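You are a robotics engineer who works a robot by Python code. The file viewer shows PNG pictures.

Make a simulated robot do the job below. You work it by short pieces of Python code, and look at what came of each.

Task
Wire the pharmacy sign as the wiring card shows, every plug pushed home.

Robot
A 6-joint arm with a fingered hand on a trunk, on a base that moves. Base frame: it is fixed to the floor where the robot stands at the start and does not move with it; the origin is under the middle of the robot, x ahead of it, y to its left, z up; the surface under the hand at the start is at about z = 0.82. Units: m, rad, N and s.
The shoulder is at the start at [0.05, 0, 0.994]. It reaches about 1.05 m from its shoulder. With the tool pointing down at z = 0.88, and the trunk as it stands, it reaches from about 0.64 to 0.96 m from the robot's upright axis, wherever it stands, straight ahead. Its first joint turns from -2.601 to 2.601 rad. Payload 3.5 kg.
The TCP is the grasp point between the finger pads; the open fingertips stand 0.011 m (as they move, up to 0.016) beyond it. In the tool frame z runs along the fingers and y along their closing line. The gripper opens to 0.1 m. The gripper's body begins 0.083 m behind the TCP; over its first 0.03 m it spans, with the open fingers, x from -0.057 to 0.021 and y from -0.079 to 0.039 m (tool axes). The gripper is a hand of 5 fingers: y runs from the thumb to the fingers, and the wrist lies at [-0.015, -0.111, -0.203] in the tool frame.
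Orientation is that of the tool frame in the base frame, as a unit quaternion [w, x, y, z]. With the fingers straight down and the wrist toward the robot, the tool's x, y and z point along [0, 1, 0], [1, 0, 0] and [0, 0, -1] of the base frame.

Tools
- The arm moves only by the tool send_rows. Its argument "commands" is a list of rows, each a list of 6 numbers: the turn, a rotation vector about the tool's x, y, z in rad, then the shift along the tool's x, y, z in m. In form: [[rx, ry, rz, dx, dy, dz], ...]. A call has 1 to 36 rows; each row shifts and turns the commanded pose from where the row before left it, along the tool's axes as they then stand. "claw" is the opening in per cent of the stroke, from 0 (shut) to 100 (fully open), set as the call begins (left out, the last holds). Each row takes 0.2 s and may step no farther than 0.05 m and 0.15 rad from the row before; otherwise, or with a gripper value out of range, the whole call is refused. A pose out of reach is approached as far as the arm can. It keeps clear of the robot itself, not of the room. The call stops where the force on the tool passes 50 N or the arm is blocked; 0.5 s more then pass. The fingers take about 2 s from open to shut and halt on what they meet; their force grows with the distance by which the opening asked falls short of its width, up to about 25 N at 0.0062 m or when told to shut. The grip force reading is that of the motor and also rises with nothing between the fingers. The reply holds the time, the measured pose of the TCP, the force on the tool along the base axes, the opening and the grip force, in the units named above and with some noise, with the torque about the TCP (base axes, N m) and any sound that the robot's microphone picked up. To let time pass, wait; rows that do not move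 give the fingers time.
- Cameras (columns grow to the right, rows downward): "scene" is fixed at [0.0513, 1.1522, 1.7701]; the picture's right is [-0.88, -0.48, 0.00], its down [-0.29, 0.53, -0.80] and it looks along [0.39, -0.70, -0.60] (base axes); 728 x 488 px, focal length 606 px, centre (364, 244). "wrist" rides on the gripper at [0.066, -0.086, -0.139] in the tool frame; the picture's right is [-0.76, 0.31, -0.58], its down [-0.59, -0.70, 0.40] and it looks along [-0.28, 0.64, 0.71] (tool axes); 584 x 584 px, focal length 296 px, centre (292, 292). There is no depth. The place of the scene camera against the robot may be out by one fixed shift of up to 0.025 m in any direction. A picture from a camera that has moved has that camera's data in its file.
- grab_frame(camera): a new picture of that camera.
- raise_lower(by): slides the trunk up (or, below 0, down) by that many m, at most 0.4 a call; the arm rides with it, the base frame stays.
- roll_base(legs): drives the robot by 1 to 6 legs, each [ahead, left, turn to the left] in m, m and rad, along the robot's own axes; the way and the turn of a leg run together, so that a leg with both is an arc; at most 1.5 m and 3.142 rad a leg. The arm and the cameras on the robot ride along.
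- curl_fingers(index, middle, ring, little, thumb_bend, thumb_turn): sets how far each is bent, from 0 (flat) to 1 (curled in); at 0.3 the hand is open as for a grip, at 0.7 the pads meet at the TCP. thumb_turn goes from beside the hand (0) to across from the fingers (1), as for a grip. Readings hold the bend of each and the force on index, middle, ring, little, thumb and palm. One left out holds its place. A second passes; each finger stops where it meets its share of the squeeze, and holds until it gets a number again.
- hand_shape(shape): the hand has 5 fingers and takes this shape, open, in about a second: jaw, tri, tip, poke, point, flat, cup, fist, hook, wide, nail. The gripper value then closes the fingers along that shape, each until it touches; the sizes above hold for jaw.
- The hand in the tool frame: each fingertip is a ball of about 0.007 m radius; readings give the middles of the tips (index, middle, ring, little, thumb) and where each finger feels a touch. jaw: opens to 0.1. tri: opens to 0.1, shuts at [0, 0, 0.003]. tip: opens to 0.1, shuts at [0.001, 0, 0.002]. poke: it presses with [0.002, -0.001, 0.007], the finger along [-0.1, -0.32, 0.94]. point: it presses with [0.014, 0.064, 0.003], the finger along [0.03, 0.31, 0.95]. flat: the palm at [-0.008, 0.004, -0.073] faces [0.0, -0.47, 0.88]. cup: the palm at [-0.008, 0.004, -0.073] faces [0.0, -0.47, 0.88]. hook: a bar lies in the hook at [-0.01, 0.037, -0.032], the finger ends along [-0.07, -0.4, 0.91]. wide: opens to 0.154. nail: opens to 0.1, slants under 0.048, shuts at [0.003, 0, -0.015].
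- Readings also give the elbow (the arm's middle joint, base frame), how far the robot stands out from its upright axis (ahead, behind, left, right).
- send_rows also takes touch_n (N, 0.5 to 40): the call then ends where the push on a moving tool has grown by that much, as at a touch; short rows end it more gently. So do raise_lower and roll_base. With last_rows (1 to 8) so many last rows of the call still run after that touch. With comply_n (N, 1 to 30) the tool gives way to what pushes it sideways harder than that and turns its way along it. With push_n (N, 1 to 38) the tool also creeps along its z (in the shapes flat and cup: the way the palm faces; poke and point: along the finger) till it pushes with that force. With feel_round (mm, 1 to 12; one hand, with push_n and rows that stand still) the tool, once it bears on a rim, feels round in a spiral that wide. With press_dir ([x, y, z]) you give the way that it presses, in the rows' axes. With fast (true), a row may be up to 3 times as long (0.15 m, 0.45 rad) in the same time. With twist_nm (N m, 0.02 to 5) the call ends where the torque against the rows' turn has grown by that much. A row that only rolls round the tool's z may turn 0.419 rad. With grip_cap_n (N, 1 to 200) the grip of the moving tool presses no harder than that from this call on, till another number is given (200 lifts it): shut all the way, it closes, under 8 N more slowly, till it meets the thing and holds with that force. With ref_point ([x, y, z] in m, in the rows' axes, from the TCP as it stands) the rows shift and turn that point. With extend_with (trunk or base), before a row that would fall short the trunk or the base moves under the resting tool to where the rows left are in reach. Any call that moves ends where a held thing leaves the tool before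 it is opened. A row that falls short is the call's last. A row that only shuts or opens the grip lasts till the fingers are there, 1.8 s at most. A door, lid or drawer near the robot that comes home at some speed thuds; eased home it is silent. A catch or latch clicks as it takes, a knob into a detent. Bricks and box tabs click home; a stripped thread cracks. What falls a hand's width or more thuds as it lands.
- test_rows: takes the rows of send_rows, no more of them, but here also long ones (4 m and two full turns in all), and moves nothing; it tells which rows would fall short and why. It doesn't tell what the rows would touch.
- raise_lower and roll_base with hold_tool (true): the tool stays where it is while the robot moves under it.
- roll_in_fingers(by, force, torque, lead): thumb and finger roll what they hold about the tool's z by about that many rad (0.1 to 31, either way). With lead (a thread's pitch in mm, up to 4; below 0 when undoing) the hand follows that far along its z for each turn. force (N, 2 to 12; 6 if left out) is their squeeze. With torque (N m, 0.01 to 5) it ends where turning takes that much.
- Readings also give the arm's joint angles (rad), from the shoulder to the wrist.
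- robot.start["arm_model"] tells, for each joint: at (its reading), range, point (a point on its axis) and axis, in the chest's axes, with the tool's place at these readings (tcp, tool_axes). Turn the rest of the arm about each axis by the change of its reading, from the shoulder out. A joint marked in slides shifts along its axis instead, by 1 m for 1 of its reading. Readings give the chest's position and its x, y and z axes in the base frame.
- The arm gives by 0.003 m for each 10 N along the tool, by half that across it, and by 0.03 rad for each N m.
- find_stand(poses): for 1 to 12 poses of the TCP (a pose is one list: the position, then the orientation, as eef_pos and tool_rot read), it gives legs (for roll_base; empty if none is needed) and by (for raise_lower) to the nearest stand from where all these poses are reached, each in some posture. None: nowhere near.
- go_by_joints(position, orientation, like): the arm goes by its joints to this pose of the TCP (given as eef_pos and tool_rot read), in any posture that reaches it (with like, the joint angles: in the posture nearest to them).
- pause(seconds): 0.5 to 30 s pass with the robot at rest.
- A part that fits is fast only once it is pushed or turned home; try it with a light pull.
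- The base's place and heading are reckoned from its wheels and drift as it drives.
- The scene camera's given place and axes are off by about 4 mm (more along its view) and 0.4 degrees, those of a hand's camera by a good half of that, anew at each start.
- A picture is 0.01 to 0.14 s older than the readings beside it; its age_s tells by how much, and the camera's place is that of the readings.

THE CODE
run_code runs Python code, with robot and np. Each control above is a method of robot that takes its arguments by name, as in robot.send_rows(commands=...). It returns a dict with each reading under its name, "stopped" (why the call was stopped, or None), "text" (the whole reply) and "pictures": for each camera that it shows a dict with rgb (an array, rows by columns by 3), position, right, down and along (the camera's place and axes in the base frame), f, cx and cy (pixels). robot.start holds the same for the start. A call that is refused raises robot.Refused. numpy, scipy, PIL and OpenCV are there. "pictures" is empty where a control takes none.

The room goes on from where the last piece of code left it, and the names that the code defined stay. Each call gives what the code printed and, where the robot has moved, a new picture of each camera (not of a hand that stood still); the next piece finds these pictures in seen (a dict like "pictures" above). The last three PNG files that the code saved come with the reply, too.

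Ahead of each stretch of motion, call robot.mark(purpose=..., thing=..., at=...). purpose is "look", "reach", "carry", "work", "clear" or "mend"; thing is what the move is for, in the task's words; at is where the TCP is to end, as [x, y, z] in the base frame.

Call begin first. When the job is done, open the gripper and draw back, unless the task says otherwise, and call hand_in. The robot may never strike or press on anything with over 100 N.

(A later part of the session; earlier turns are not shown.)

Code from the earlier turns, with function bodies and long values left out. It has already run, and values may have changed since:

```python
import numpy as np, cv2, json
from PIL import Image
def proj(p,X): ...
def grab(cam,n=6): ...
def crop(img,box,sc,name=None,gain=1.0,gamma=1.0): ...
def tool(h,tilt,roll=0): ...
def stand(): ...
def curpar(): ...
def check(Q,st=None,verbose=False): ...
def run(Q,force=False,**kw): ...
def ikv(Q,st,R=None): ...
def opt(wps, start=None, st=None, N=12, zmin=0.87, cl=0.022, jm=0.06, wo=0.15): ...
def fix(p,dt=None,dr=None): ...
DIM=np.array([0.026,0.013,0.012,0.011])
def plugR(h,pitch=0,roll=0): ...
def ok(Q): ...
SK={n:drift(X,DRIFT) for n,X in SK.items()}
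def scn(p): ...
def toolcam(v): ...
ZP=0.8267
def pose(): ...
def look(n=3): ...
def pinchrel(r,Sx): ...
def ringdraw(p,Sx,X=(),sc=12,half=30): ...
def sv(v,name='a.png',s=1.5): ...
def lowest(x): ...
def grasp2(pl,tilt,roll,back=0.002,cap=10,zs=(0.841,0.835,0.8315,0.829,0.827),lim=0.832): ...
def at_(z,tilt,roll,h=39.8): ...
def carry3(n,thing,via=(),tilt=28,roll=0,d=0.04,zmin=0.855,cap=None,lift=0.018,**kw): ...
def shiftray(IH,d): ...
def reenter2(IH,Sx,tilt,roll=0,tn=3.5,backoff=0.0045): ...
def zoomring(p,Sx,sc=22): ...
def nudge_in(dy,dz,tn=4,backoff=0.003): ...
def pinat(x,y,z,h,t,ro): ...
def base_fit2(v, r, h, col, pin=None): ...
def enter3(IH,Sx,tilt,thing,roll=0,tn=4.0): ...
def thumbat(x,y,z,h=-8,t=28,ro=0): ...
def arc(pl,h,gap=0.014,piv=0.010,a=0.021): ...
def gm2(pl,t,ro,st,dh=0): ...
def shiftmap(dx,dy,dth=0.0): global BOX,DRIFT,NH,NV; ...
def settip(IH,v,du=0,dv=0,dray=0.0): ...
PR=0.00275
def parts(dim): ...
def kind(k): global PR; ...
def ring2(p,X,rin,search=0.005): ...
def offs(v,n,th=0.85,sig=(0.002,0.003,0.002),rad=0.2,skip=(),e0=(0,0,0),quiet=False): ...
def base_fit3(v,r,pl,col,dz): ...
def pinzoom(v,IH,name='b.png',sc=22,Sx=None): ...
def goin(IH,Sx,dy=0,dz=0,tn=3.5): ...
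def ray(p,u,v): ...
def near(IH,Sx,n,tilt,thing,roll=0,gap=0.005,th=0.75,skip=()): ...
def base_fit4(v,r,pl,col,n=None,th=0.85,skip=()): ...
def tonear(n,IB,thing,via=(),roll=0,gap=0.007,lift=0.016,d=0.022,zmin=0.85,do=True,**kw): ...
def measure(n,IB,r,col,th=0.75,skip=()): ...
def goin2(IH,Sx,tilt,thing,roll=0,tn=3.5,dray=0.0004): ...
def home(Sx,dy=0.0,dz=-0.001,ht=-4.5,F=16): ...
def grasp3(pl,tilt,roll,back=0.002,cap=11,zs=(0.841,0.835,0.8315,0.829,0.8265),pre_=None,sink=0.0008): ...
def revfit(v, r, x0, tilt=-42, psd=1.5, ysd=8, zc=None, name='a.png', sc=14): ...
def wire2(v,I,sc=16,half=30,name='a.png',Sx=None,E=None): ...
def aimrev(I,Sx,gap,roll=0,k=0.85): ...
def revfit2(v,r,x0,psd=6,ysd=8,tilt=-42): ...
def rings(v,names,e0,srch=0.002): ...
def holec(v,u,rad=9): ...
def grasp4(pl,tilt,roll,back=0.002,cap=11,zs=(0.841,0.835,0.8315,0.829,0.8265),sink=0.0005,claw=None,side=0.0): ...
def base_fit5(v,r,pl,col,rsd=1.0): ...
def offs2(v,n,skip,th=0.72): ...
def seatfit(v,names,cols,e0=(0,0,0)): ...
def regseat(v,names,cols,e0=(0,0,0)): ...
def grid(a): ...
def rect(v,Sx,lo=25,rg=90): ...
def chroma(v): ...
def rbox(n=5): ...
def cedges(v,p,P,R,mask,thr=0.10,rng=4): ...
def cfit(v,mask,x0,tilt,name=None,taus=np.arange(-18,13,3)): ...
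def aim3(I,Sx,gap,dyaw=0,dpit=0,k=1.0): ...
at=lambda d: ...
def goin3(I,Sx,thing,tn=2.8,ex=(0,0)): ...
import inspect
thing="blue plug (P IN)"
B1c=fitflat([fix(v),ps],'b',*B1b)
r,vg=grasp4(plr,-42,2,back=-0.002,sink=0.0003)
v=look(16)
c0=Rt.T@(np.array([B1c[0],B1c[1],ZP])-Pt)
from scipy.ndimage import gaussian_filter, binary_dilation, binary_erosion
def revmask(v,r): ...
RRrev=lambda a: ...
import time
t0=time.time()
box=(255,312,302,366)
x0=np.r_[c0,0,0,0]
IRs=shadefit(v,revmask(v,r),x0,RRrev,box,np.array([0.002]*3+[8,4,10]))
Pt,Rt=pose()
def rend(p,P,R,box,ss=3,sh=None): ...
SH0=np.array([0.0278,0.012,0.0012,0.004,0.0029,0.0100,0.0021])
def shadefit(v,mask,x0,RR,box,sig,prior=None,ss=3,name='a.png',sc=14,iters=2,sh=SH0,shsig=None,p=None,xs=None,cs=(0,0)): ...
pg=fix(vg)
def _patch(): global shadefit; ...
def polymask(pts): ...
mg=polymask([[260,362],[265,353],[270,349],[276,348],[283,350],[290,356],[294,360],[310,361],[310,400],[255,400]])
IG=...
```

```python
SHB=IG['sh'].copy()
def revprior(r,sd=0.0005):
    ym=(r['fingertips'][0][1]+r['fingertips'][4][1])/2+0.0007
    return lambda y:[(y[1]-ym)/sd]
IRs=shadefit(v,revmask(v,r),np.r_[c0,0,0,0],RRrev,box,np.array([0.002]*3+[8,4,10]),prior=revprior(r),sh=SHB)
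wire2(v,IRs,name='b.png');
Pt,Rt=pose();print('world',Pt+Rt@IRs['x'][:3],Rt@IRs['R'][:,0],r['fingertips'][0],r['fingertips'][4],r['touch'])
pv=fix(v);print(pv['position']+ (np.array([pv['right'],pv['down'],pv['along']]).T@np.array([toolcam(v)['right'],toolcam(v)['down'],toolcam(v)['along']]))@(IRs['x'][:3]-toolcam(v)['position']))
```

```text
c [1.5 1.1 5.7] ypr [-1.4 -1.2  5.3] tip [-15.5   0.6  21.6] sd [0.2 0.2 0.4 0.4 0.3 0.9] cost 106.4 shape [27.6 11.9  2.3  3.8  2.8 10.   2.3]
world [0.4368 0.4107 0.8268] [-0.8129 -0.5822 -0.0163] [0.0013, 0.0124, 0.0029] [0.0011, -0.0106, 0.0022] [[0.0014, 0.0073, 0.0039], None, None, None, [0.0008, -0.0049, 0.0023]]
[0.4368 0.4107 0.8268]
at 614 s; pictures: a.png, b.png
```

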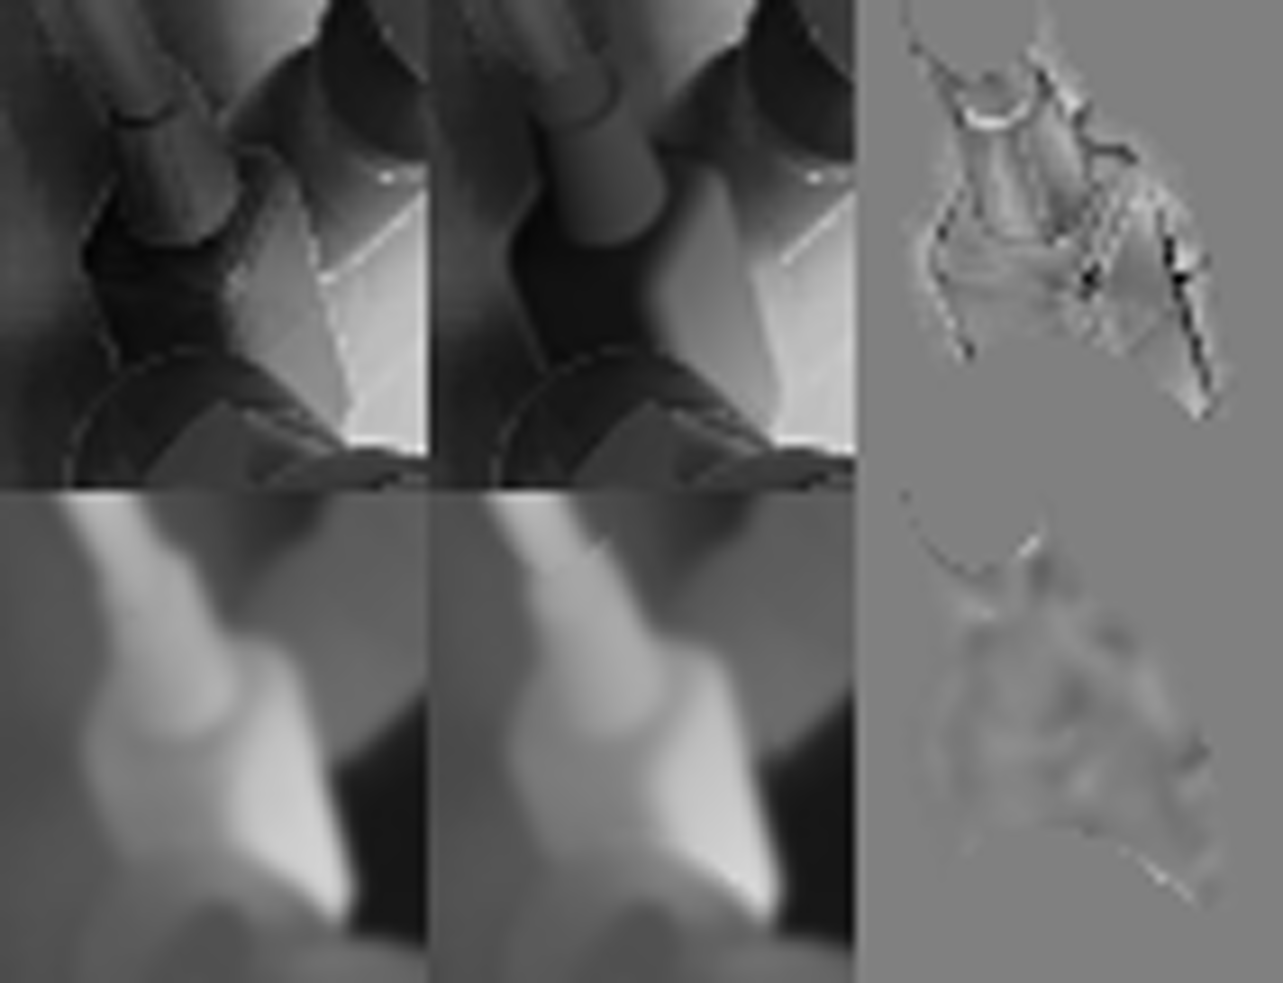

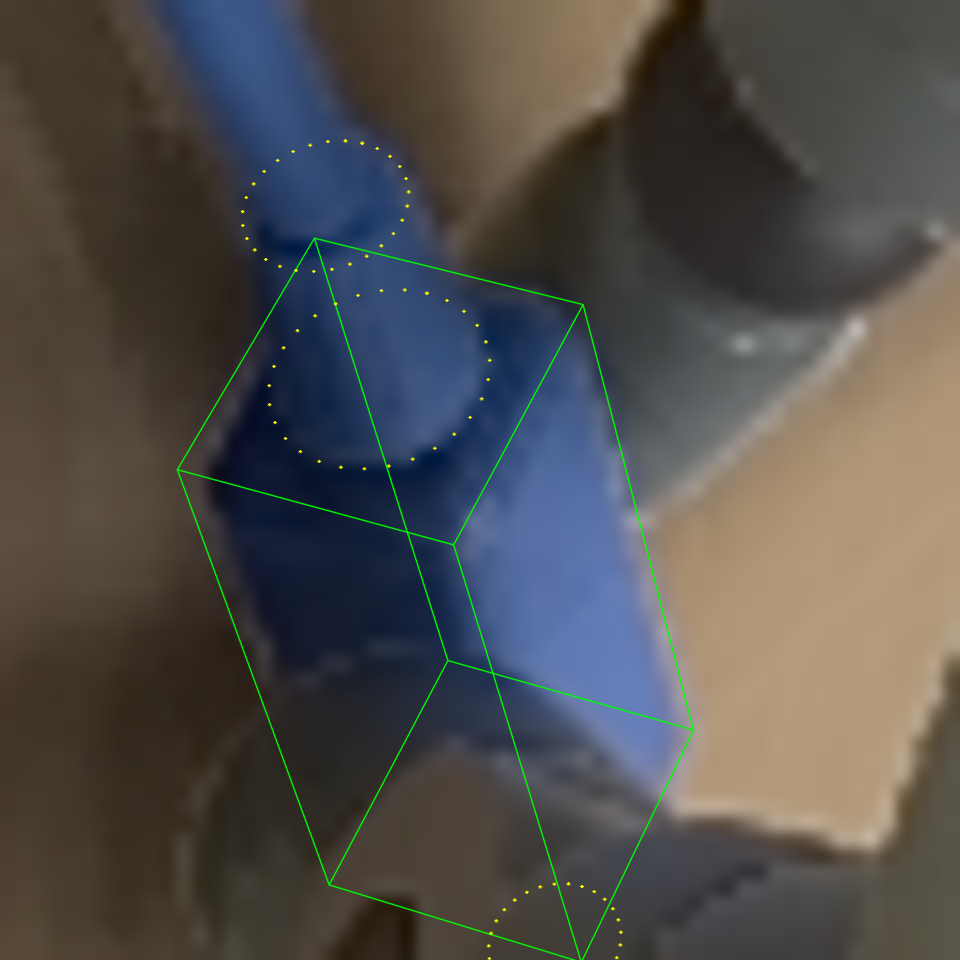

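```python
IR=IRs
g=aimrev(IR,SK['Pin'],0.0,k=1.0);print(g)
pc=toolcam(v);ims=[]
for gap,up,dy in ((0.02,0.026,0),(0.02,0.018,0.008),(0.016,0.022,0.0)):
    q=g+np.r_[-gap,dy,up,0,0,0];Rt_=tool(*q[3:]);im=np.clip(v['rgb'],0,255).astype(np.uint8).copy()
    for k,X in SK.items():
        if abs(X[1]-0.33)>0.25: continue
        for t in np.linspace(0,2*np.pi,24):
            Y=Rt_.T@(X+0.0085*np.array([0,np.cos(t),np.sin(t)])-q[:3]);u=proj(pc,Y)
            if (Y-pc['position'])@pc['along']>0.02: cv2.circle(im,(int(u[0]),int(u[1])),1,(255,0,255) if k=='Pin' else (0,255,0),-1)
    ims.append(im)
Image.fromarray(np.hstack(ims)).save('a.png')
```

```text
[  0.6484   0.33     0.8693 180.8696 -43.201    0.0287]
at 614 s; pictures: a.png
```

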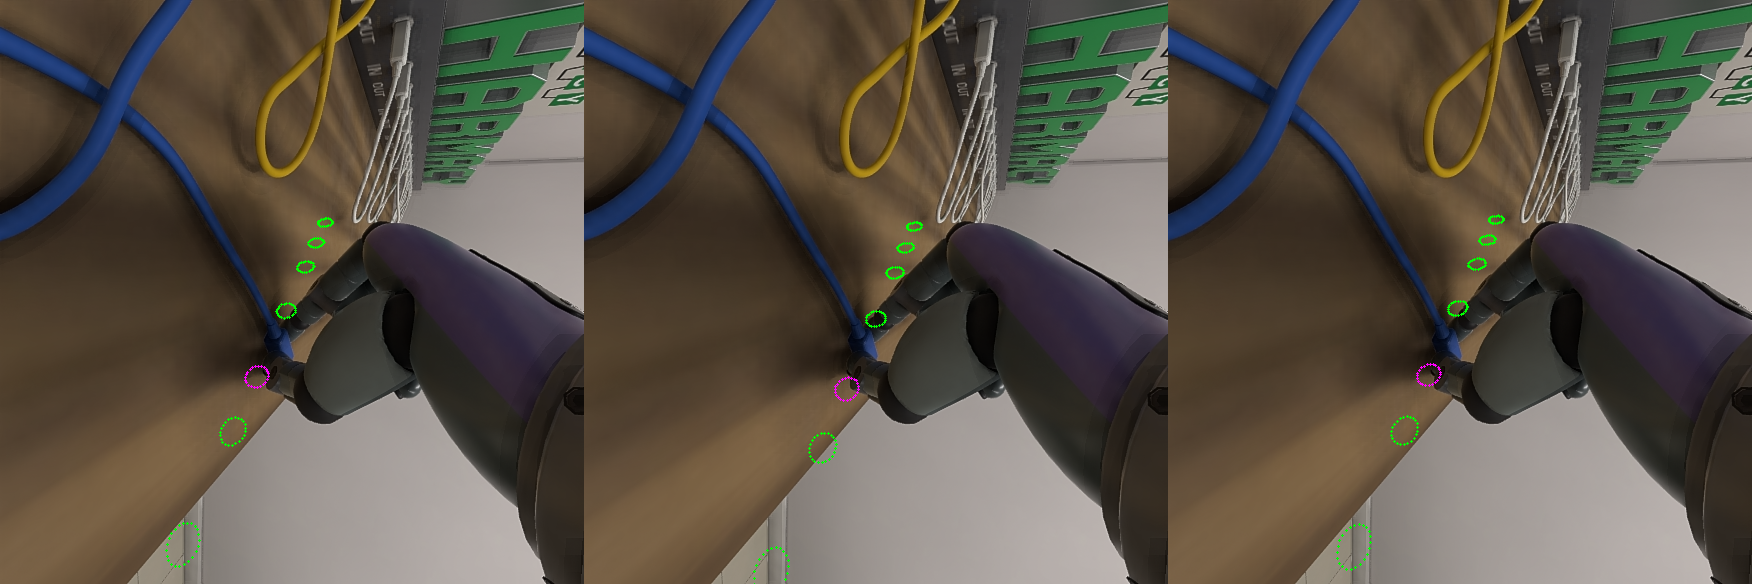

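```python
b=g+np.r_[-0.024,0.010,0.026,0,0,0];p0=curpar();a=p0.copy();a[2]+=0.014
Qc=opt([np.array([0.535,0.375,0.868,100,-42,1]),b],start=a,zmin=0.845,cl=0.012)
K=np.vstack([p0,a,Qc])
from scipy.interpolate import PchipInterpolator
t=np.r_[0,np.cumsum(np.maximum(np.linalg.norm(np.diff(K[:,:3],axis=0),axis=1)/0.016,np.abs(np.diff(K[:,3]))/7.5))]
tt=np.linspace(0,t[-1],400);F=PchipInterpolator(t,K)(tt);qq=ikv(F,stand())
ds=np.maximum.reduce([np.linalg.norm(np.diff(F[:,:3],axis=0),axis=1)/0.016,np.abs(np.diff(F[:,3]))/7.0,np.abs(np.diff(qq,axis=0)).max(1)/0.24])
s=np.r_[0,np.cumsum(ds)];n=int(np.ceil(s[-1]+1.5));w=np.ones(n);w[0]=0.45;w[1]=0.6;w[-1]=0.4;w[-2]=0.8
Qr=np.stack([np.interp(np.cumsum(w)/w.sum()*s[-1],s,F[:,k]) for k in range(6)],1)
check(Qr,verbose=True);print(ok(Qr))
```

```text
rows 27 margin 0.061 joint 3 row 11 clear (0.023, 'table', 2) row 0 max joint step 0.23
[  0.438   0.413   0.839  37.01  -42.226   1.773] [-0.11  1.17  0.    0.06 -0.9  -1.48  0.99] (0.023, 'table', 2)
[  0.441   0.412   0.847  37.991 -42.203   1.792] [-0.11  1.18  0.    0.05 -0.9  -1.47  0.97] (0.0304, 'table', 2)
[  0.455   0.407   0.848  44.751 -42.047   1.925] [-0.1   1.18  0.    0.05 -0.93 -1.38  0.9 ] (0.0315, 'table', 2)
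[  0.47    0.402   0.849  51.563 -41.904   2.059] [-0.09  1.18  0.    0.04 -0.96 -1.28  0.83] (0.0329, 'table', 2)
[  0.484   0.397   0.85   58.375 -41.774   2.193] [-0.08  1.18  0.    0.04 -0.98 -1.18  0.76] (0.0343, 'table', 2)
[  0.498   0.392   0.852  65.187 -41.656   2.324] [-0.06  1.18  0.    0.03 -1.   -1.07  0.68] (0.0357, 'table', 2)
[  0.511   0.388   0.853  71.999 -41.548   2.45 ] [-0.03  1.18  0.    0.02 -1.01 -0.96  0.59] (0.0371, 'table', 2)
[  0.524   0.383   0.855  78.811 -41.45    2.568] [-0.01  1.18  0.    0.02 -1.   -0.84  0.5 ] (0.0385, 'table', 2)
[  0.537   0.379   0.856  85.623 -41.362   2.674] [ 0.03  1.18  0.    0.02 -0.98 -0.73  0.39] (0.04, 'table', 2)
[  0.549   0.375   0.858  92.435 -41.284   2.746] [ 0.06  1.18  0.    0.01 -0.93 -0.61  0.25] (0.0417, 'table', 2)
[  0.559   0.371   0.86   99.247 -41.224   2.786] [ 0.1   1.19  0.    0.01 -0.83 -0.5   0.06] (0.0435, 'table', 2)
[  0.568   0.368   0.862 105.461 -41.21    2.784] [ 0.14  1.19  0.    0.01 -0.67 -0.41 -0.17] (0.0455, 'table', 2)
[  0.574   0.365   0.863 110.124 -41.217   2.736] [ 0.17  1.2   0.    0.01 -0.5  -0.36 -0.4 ] (0.0471, 'table', 2)
[  0.578   0.364   0.865 113.891 -41.232   2.683] [ 0.19  1.2   0.    0.01 -0.31 -0.33 -0.63] (0.0485, 'table', 2)
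[  0.582   0.362   0.866 117.217 -41.257   2.618] [ 0.21  1.2   0.    0.01 -0.12 -0.31 -0.87] (0.0499, 'table', 2)
[  0.585   0.361   0.867 120.413 -41.293   2.542] [ 0.23  1.21  0.    0.02  0.08 -0.31 -1.1 ] (0.0512, 'table', 2)
[  0.588   0.359   0.869 123.749 -41.351   2.441] [ 0.26  1.21  0.    0.02  0.27 -0.33 -1.33] (0.0527, 'table', 2)
[  0.592   0.358   0.87  127.547 -41.426   2.318] [ 0.28  1.21  0.    0.02  0.46 -0.36 -1.57] (0.0541, 'base', 5)
[  0.596   0.356   0.873 132.287 -41.535   2.147] [ 0.31  1.22  0.    0.03  0.64 -0.42 -1.8 ] (0.0517, 'boxes', 5)
[  0.6     0.353   0.875 138.635 -41.7     1.901] [ 0.35  1.23  0.    0.03  0.8  -0.52 -2.03] (0.0489, 'boxes', 5)
[  0.605   0.351   0.879 145.447 -41.901   1.618] [ 0.39  1.24  0.    0.04  0.89 -0.64 -2.2 ] (0.0467, 'boxes', 5)
[  0.61    0.349   0.882 152.259 -42.123   1.322] [ 0.42  1.26  0.    0.06  0.95 -0.76 -2.33] (0.0453, 'boxes', 5)
[  0.614   0.346   0.885 159.071 -42.361   1.019] [ 0.45  1.27  0.    0.07  0.98 -0.88 -2.43] (0.0445, 'boxes', 5)
[  0.617   0.344   0.888 165.883 -42.612   0.711] [ 0.48  1.28  0.    0.09  0.99 -1.   -2.52] (0.0444, 'boxes', 5)
[  0.621   0.342   0.891 172.695 -42.874   0.402] [ 0.5   1.3   0.    0.11  1.   -1.12 -2.59] (0.045, 'boxes', 5)
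[  0.623   0.341   0.894 178.145 -43.091   0.153] [ 0.51  1.31  0.    0.13  0.99 -1.22 -2.65] (0.0458, 'boxes', 5)
[  0.624   0.34    0.895 180.87  -43.201   0.029] [ 0.52  1.31  0.    0.14  0.99 -1.26 -2.68] (0.0457, 'letters', 6)
True
at 614 s; pictures: scene, wrist
```

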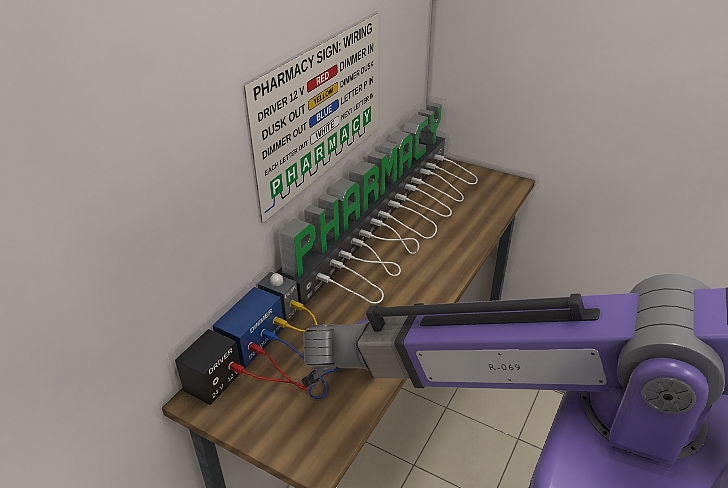

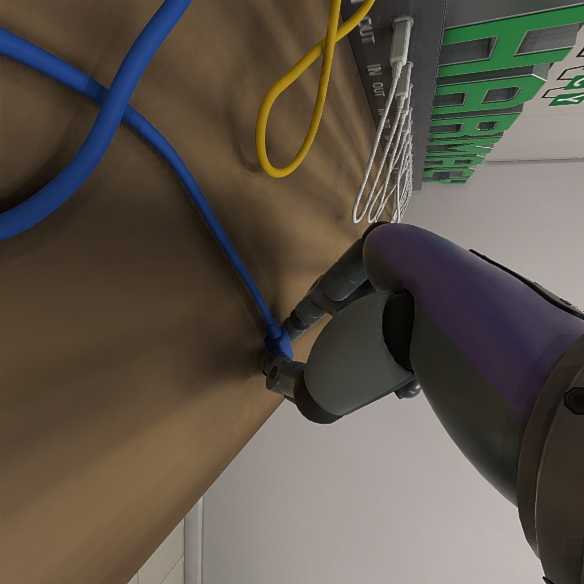

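```python
a=p0.copy();a[2]+=0.016;a2=p0+np.r_[0.018,-0.012,0.036,6,0,0]
Qc=opt([np.array([0.545,0.365,0.884,100,-42,1]),b],start=a2,zmin=0.865,cl=0.012)
K=np.vstack([p0,a,a2,Qc[1:]])
t=np.r_[0,np.cumsum(np.maximum(np.linalg.norm(np.diff(K[:,:3],axis=0),axis=1)/0.016,np.abs(np.diff(K[:,3]))/7.5))]
tt=np.linspace(0,t[-1],400);F=PchipInterpolator(t,K)(tt);qq=ikv(F,stand())
ds=np.maximum.reduce([np.linalg.norm(np.diff(F[:,:3],axis=0),axis=1)/0.016,np.abs(np.diff(F[:,3]))/7.0,np.abs(np.diff(qq,axis=0)).max(1)/0.24])
s=np.r_[0,np.cumsum(ds)];n=int(np.ceil(s[-1]+1.5));w=np.ones(n);w[0]=0.45;w[1]=0.6;w[-1]=0.4;w[-2]=0.8
Qr=np.stack([np.interp(np.cumsum(w)/w.sum()*s[-1],s,F[:,k]) for k in range(6)],1)
good=check(Qr,verbose=True) and ok(Qr);print(good)
```

```text
rows 28 margin 0.060 joint 3 row 12 clear (0.023, 'table', 2) row 0 max joint step 0.23
[  0.438   0.413   0.839  37.01  -42.226   1.773] [-0.11  1.17  0.    0.06 -0.9  -1.48  0.99] (0.023, 'table', 2)
[  0.438   0.413   0.848  37.014 -42.226   1.773] [-0.11  1.19  0.    0.05 -0.9  -1.49  0.98] (0.0324, 'table', 2)
[  0.445   0.408   0.861  39.186 -42.226   1.773] [-0.1   1.21  0.    0.05 -0.91 -1.47  0.94] (0.0451, 'table', 2)
[  0.457   0.401   0.868  43.23  -42.226   1.773] [-0.09  1.22  0.    0.05 -0.93 -1.41  0.88] (0.0521, 'table', 2)
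[  0.472   0.395   0.869  49.585 -42.135   1.849] [-0.08  1.22  0.    0.04 -0.95 -1.32  0.81] (0.0534, 'table', 2)
[  0.486   0.39    0.87   56.404 -42.023   1.949] [-0.07  1.22  0.    0.04 -0.97 -1.22  0.74] (0.0543, 'table', 2)
[  0.501   0.385   0.871  63.221 -41.943   2.037] [-0.05  1.22  0.    0.03 -0.99 -1.11  0.66] (0.0554, 'table', 2)
[  0.515   0.379   0.873  70.069 -41.877   2.121] [-0.02  1.22  0.    0.03 -0.99 -1.    0.57] (0.0564, 'table', 2)
[  0.528   0.375   0.873  76.918 -41.823   2.197] [ 0.    1.22  0.    0.02 -0.99 -0.88  0.48] (0.0573, 'table', 2)
[  0.541   0.37    0.874  83.766 -41.779   2.256] [ 0.03  1.22  0.    0.02 -0.96 -0.76  0.37] (0.0582, 'table', 2)
[  0.553   0.366   0.875  90.614 -41.744   2.294] [ 0.07  1.22  0.    0.01 -0.92 -0.65  0.24] (0.0591, 'table', 2)
[  0.563   0.363   0.876  97.462 -41.724   2.297] [ 0.11  1.22  0.    0.01 -0.83 -0.53  0.07] (0.06, 'table', 2)
[  0.572   0.36    0.877 104.022 -41.72    2.261] [ 0.14  1.22  0.    0.01 -0.68 -0.44 -0.16] (0.061, 'table', 2)
[  0.578   0.357   0.878 109.032 -41.728   2.201] [ 0.18  1.22  0.    0.01 -0.5  -0.37 -0.39] (0.062, 'table', 2)
[  0.582   0.356   0.879 113.022 -41.748   2.129] [ 0.2   1.22  0.    0.01 -0.32 -0.34 -0.63] (0.061, 'boxes', 5)
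[  0.586   0.355   0.88  116.498 -41.781   2.048] [ 0.22  1.23  0.    0.01 -0.12 -0.32 -0.86] (0.0582, 'boxes', 5)
[  0.589   0.353   0.881 119.801 -41.816   1.967] [ 0.24  1.23  0.    0.02  0.08 -0.32 -1.1 ] (0.0559, 'boxes', 5)
[  0.592   0.352   0.881 123.228 -41.859   1.875] [ 0.27  1.23  0.    0.02  0.27 -0.34 -1.33] (0.0538, 'boxes', 5)
[  0.595   0.351   0.882 127.115 -41.914   1.765] [ 0.29  1.24  0.    0.02  0.46 -0.37 -1.57] (0.0517, 'boxes', 5)
[  0.599   0.349   0.884 131.962 -41.992   1.62 ] [ 0.32  1.24  0.    0.03  0.64 -0.43 -1.8 ] (0.0496, 'boxes', 5)
[  0.603   0.348   0.885 138.411 -42.11    1.418] [ 0.36  1.25  0.    0.03  0.8  -0.53 -2.03] (0.0473, 'boxes', 5)
[  0.608   0.346   0.887 145.259 -42.253   1.196] [ 0.4   1.26  0.    0.05  0.9  -0.64 -2.2 ] (0.0457, 'boxes', 5)
[  0.612   0.344   0.889 152.107 -42.41    0.971] [ 0.43  1.27  0.    0.06  0.95 -0.77 -2.33] (0.0447, 'boxes', 5)
[  0.616   0.343   0.891 158.955 -42.581   0.745] [ 0.46  1.28  0.    0.08  0.98 -0.89 -2.43] (0.0443, 'boxes', 5)
[  0.619   0.342   0.892 165.804 -42.763   0.52 ] [ 0.48  1.29  0.    0.09  0.99 -1.01 -2.52] (0.0444, 'boxes', 5)
[  0.622   0.341   0.894 172.652 -42.957   0.296] [ 0.5   1.3   0.    0.11  1.   -1.13 -2.59] (0.045, 'boxes', 5)
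[  0.624   0.34    0.895 178.13  -43.118   0.117] [ 0.51  1.31  0.    0.13  0.99 -1.22 -2.65] (0.0458, 'letters', 6)
[  0.624   0.34    0.895 180.87  -43.201   0.029] [ 0.52  1.31  0.    0.14  0.99 -1.26 -2.68] (0.0457, 'letters', 6)
True
at 614 s; pictures: scene, wrist
```

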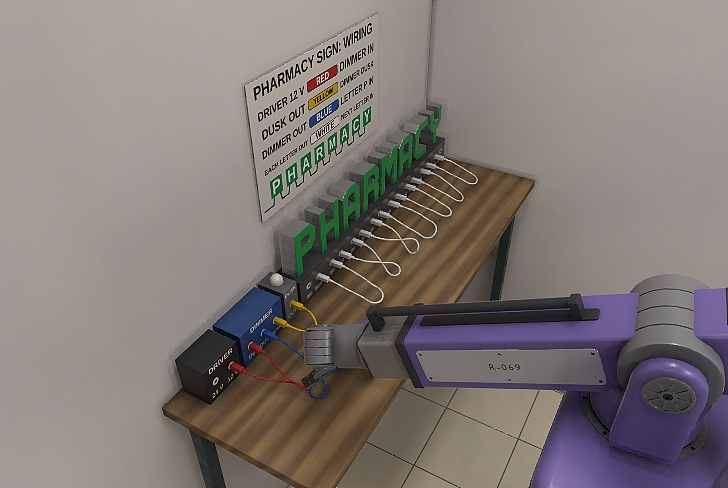

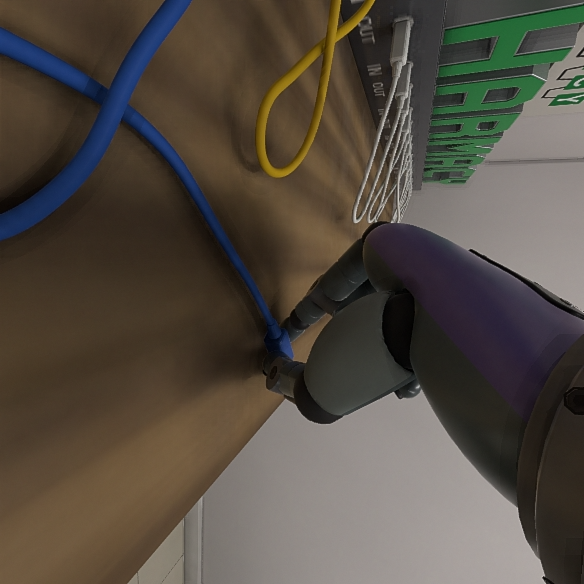

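```python
robot.mark(purpose="carry",thing=thing,at=[float(k) for k in b[:3]])
r=run(Qr,force=True);print(r.get('touch'),r['fingertips'][0],r['fingertips'][4])
v=look(20)
crop(v['rgb'],(200,270,340,450),6,name='b.png',gamma=0.75,gain=1.1);
```

```text
rows 28 margin 0.060 joint 3 row 12 clear (0.023, 'table', 2) row 0 max joint step 0.23
t 619.8 stop: None | pose [0.6232 0.3393 0.8943] [181.3 -43.6   0. ] F [-0.1, -0.4, 0.8] gap 0.0188 grip 5.2 ff 4.5 4.4 {}
[[0.003, 0.0084, 0.0034], None, None, None, [0.0004, -0.0033, 0.0016]] [0.0016, 0.0132, 0.0034] [0.0007, -0.0101, 0.0016]
at 621 s; pictures: scene, wrist, b.png
```

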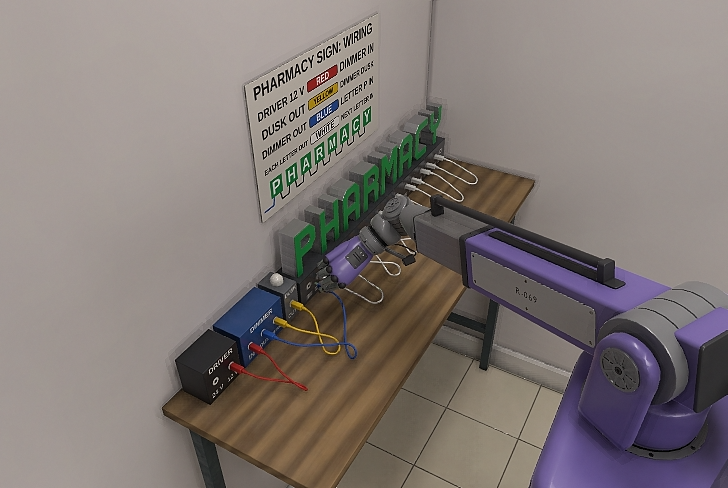

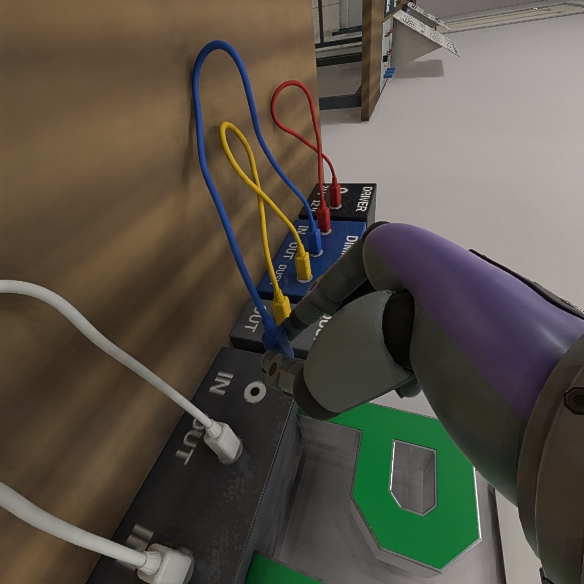

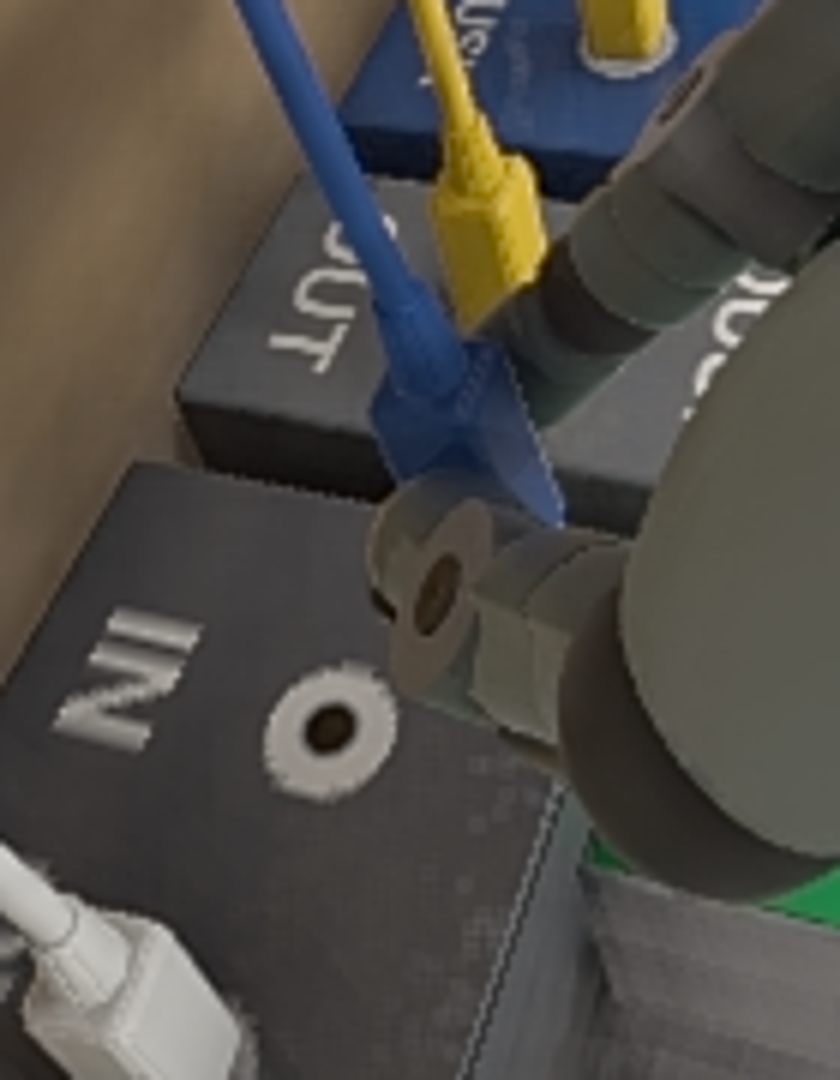

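```python
e_ring=offs(v,'Pin',th=0.7,rad=0.01)
print(ring2(fix(v),SK['Pin'],0.0033))
e_s=regseat(v,['Pout','dDUSK'],'wy')
mk=polymask([[260,362],[264,353],[270,348],[277,347],[285,350],[292,357],[310,358],[310,400],[255,400]])|polymask([[270,305],[292,305],[284,322],[277,327],[273,320]])
IR2=shadefit(v,mk,IR['x'],RRrev,box,np.array([0.0012]*3+[8,6,10]),prior=revprior(r),sh=SHB,name='b.png')
ps=scn(grab('scene',24));crop(ps['rgb'],(295,262,350,305),20,name='c.png',gamma=0.7,gain=1.2);
```

```text
Pin offset mm [ 0.6 -0.4  1.2] sd [1.8 0.8 0.8] {'Pin': 0.94} rms 0.30
(array([255.1085, 391.6645]), 0.942366361618042, array([0.6745, 0.3302, 0.8656]))
Pout [ 1. -2.  4.] [-4.4  8.  -0.8] [ 0.88  0.21 -0.43]
dDUSK [ 1.1 -0.4  1.2] [-0.5 -0.3 -2.9] [ 0.62  0.72 -0.3 ]
offset [ 0.3 -2.1  3.5] [-1.8 -0.9  2.9  1.3]
c [1.7 1.6 6.3] ypr [-0.2  2.1  2.7] tip [-16.2   1.5  21.3] sd [0.2 0.2 0.3 0.6 0.4 1.1] cost 181.2 shape [27.6 11.9  2.3  3.8  2.8 10.   2.3]
at 621 s; pictures: a.png, b.png, c.png
```

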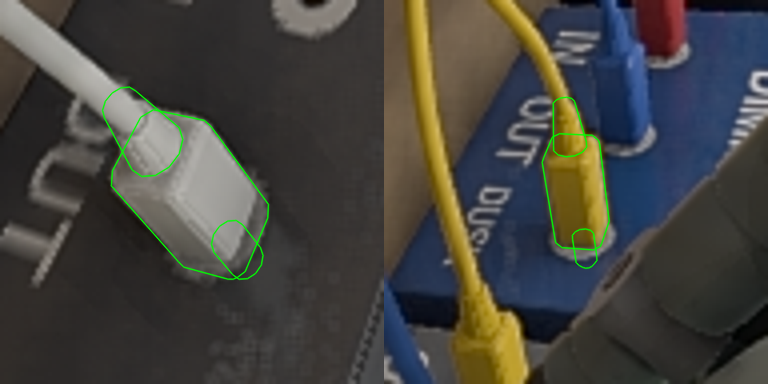

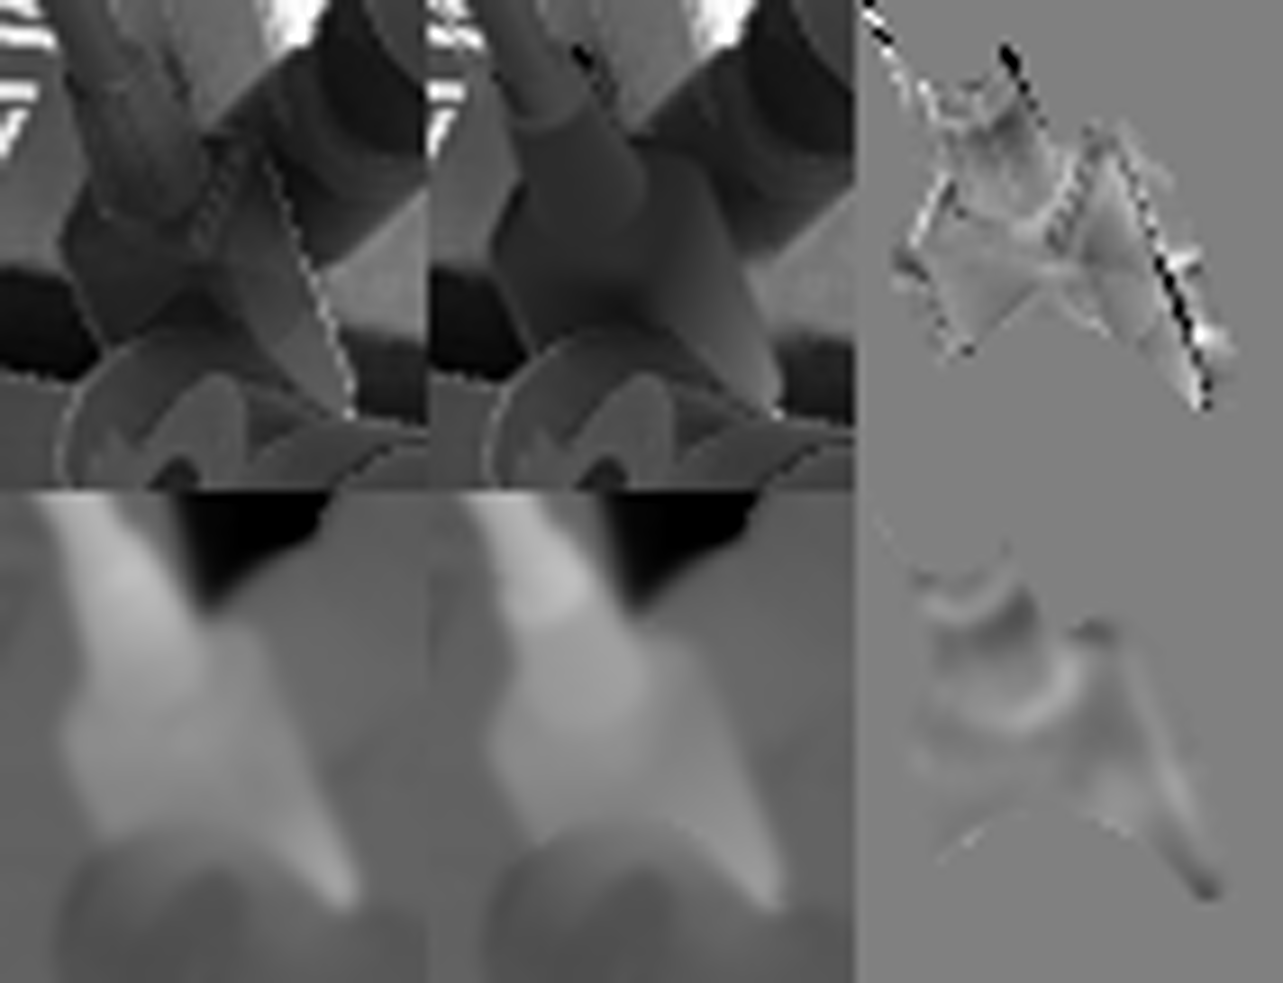

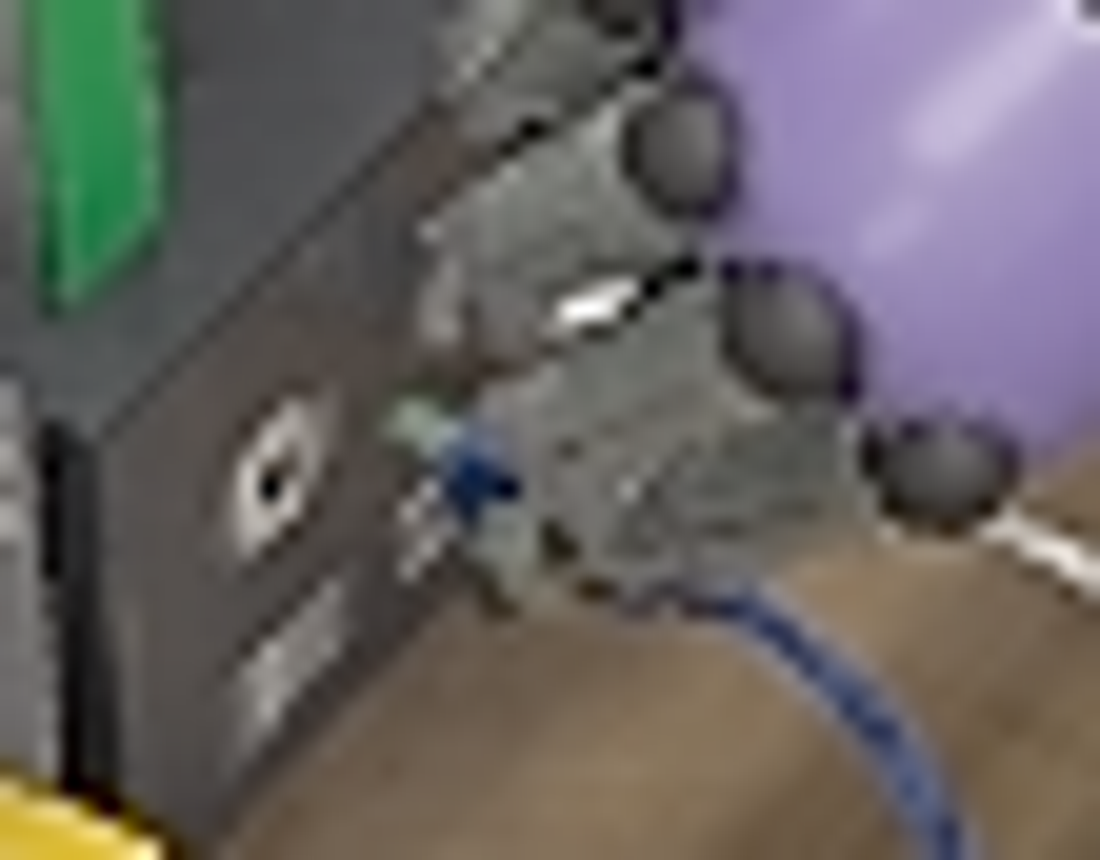

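```python
Sx=SK['Pin']+np.array([0.0007,-0.0004,0.0012])
Pt,Rt=pose();tipw=Pt+Rt@IR2['tip'];axw=Rt@IR2['R'][:,0];print(np.round((tipw-Sx)*1000,1),axw)
wire2(v,IR2,name='b.png');
def scenecheck(ps,tipw,axw,Sx,name='c.png',sc=40,half=(13,10)):
    uv,c,_=ring2(ps,SK['Pin'],0.0033);du=uv-proj(ps,Sx);print('ring shift px',du,c)
    c0=(proj(ps,(tipw+Sx)/2)).astype(int);bx=(c0[0]-half[0],c0[1]-half[1],c0[0]+half[0],c0[1]+half[1])
    im=np.array(crop(ps['rgb'],bx,sc,gamma=0.7,gain=1.3)).copy()
    ray_=tipw-ps['position'];s=np.cross(axw,ray_);s/=np.linalg.norm(s)
    prof=[(0,0),(0.11*PR,0.4*PR),(0.36*PR,0.73*PR),(0.73*PR,0.95*PR)]+[(a,PR) for a in np.arange(0.003,DIM[3],0.002)]
    for q in [tipw-axw*a+s*w*k for k in (1,-1) for a,w in prof]: cv2.circle(im,tuple(int(k) for k in (proj(ps,q)+du-bx[:2])*sc),3,(255,0,0),-1)
    for rad in (0.0033,0.0085):
        for t in np.linspace(0,2*np.pi,30): cv2.circle(im,tuple(int(k) for k in (proj(ps,Sx+rad*np.array([0,np.cos(t),np.sin(t)]))+du-bx[:2])*sc),2,(255,0,255),-1)
    Image.fromarray(im).save(name);return du
du=scenecheck(ps,tipw,axw,Sx)
for k in range(3): print('xyz'[k],proj(ps,Sx+np.eye(3)[k]*0.001)-proj(ps,Sx))
```

```text
[-24.   10.4  25. ] [0.9977 0.0181 0.0656]
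ring shift px [0.2155 0.5488] 0.8912104964256287
x [-0.3711 -0.1415]
y [-0.245   0.2552]
z [-0.026  -0.3357]
at 621 s; pictures: b.png, c.png
```

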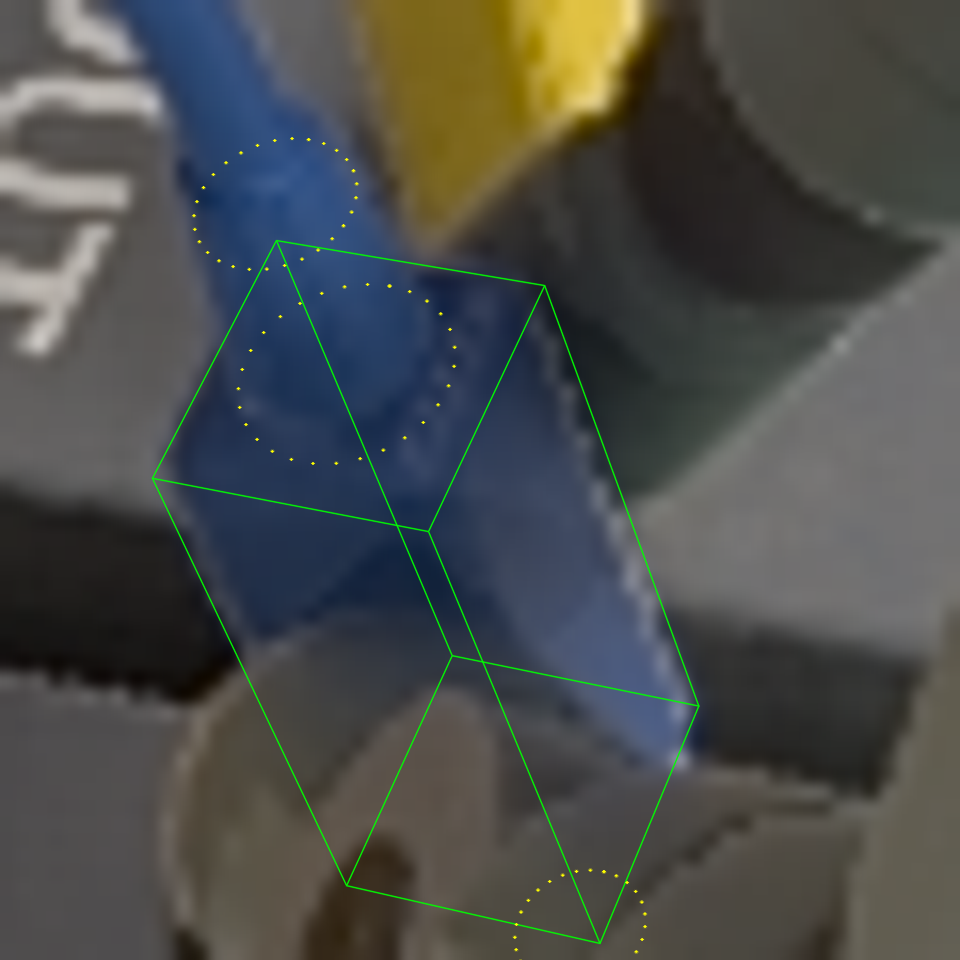

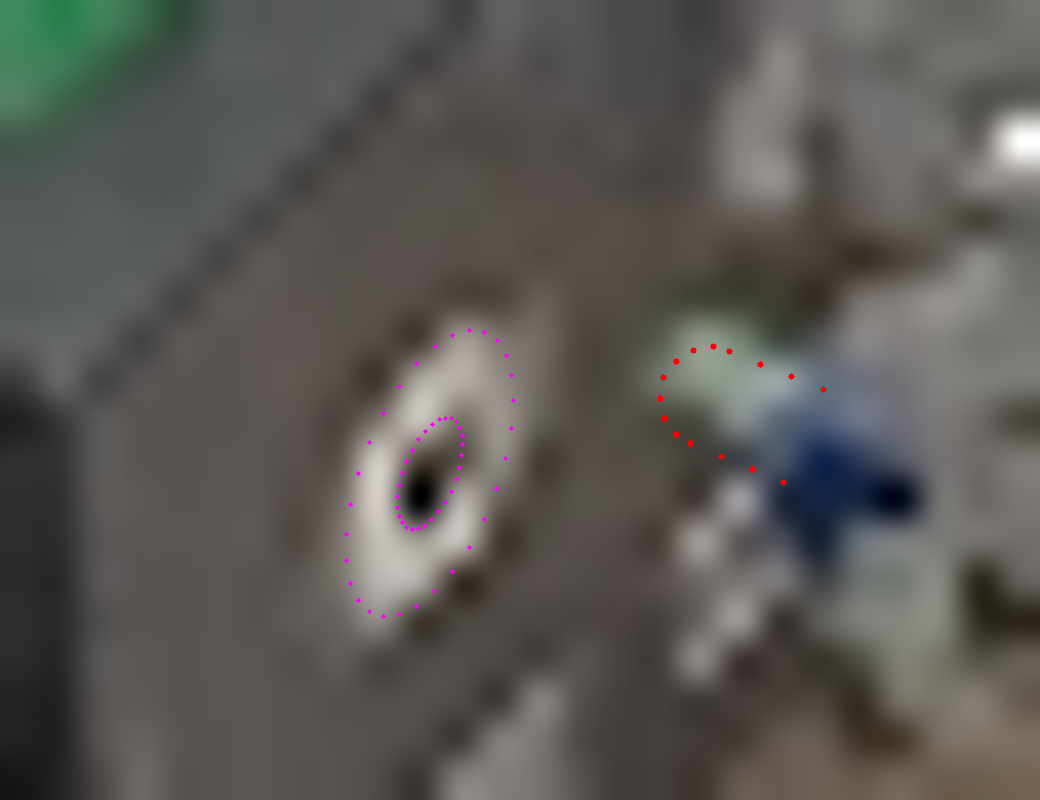

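```python
pw=fix(v);ims=[]
def ringov(p,X,sc=10,half=26,rads=(0.0085,)):
    c=proj(p,X).astype(int);bx=(c[0]-half,c[1]-half,c[0]+half,c[1]+half)
    im=np.array(crop(p['rgb'],bx,sc,gamma=0.75,gain=1.1)).copy()
    for rad in rads:
        for t in np.linspace(0,2*np.pi,48): cv2.circle(im,tuple(int(k) for k in (proj(p,X+rad*np.array([0.0087*np.cos(t),np.cos(t),np.sin(t)]))-bx[:2])*sc),1,(255,0,255),-1)
    return im
e0=np.array([0.0007,-0.0004,0.0012])
ims=[ringov(pw,SK[k]+e0,sc=sc,half=h,rads=(0.0085,0.0033) if k=='Pin' else (0.0085,)) for k,sc,h in (('Pin',16,15),('Pout',10,24),('dDUSK',20,12),('dOUT',20,12),('dIN',20,12),('12V',20,12))]
Image.fromarray(np.vstack([np.hstack(ims[:3]),np.hstack(ims[3:])])).save('a.png')
Y=v['rgb']@np.array([0.3,0.59,0.11]);a_=np.clip((Y[312:366,255:302]-25)/70,0,1)
Image.fromarray(cv2.resize((a_*255).astype(np.uint8),None,fx=20,fy=20,interpolation=cv2.INTER_CUBIC)).save('b.png')
```

```text
at 621 s; pictures: a.png, b.png
```

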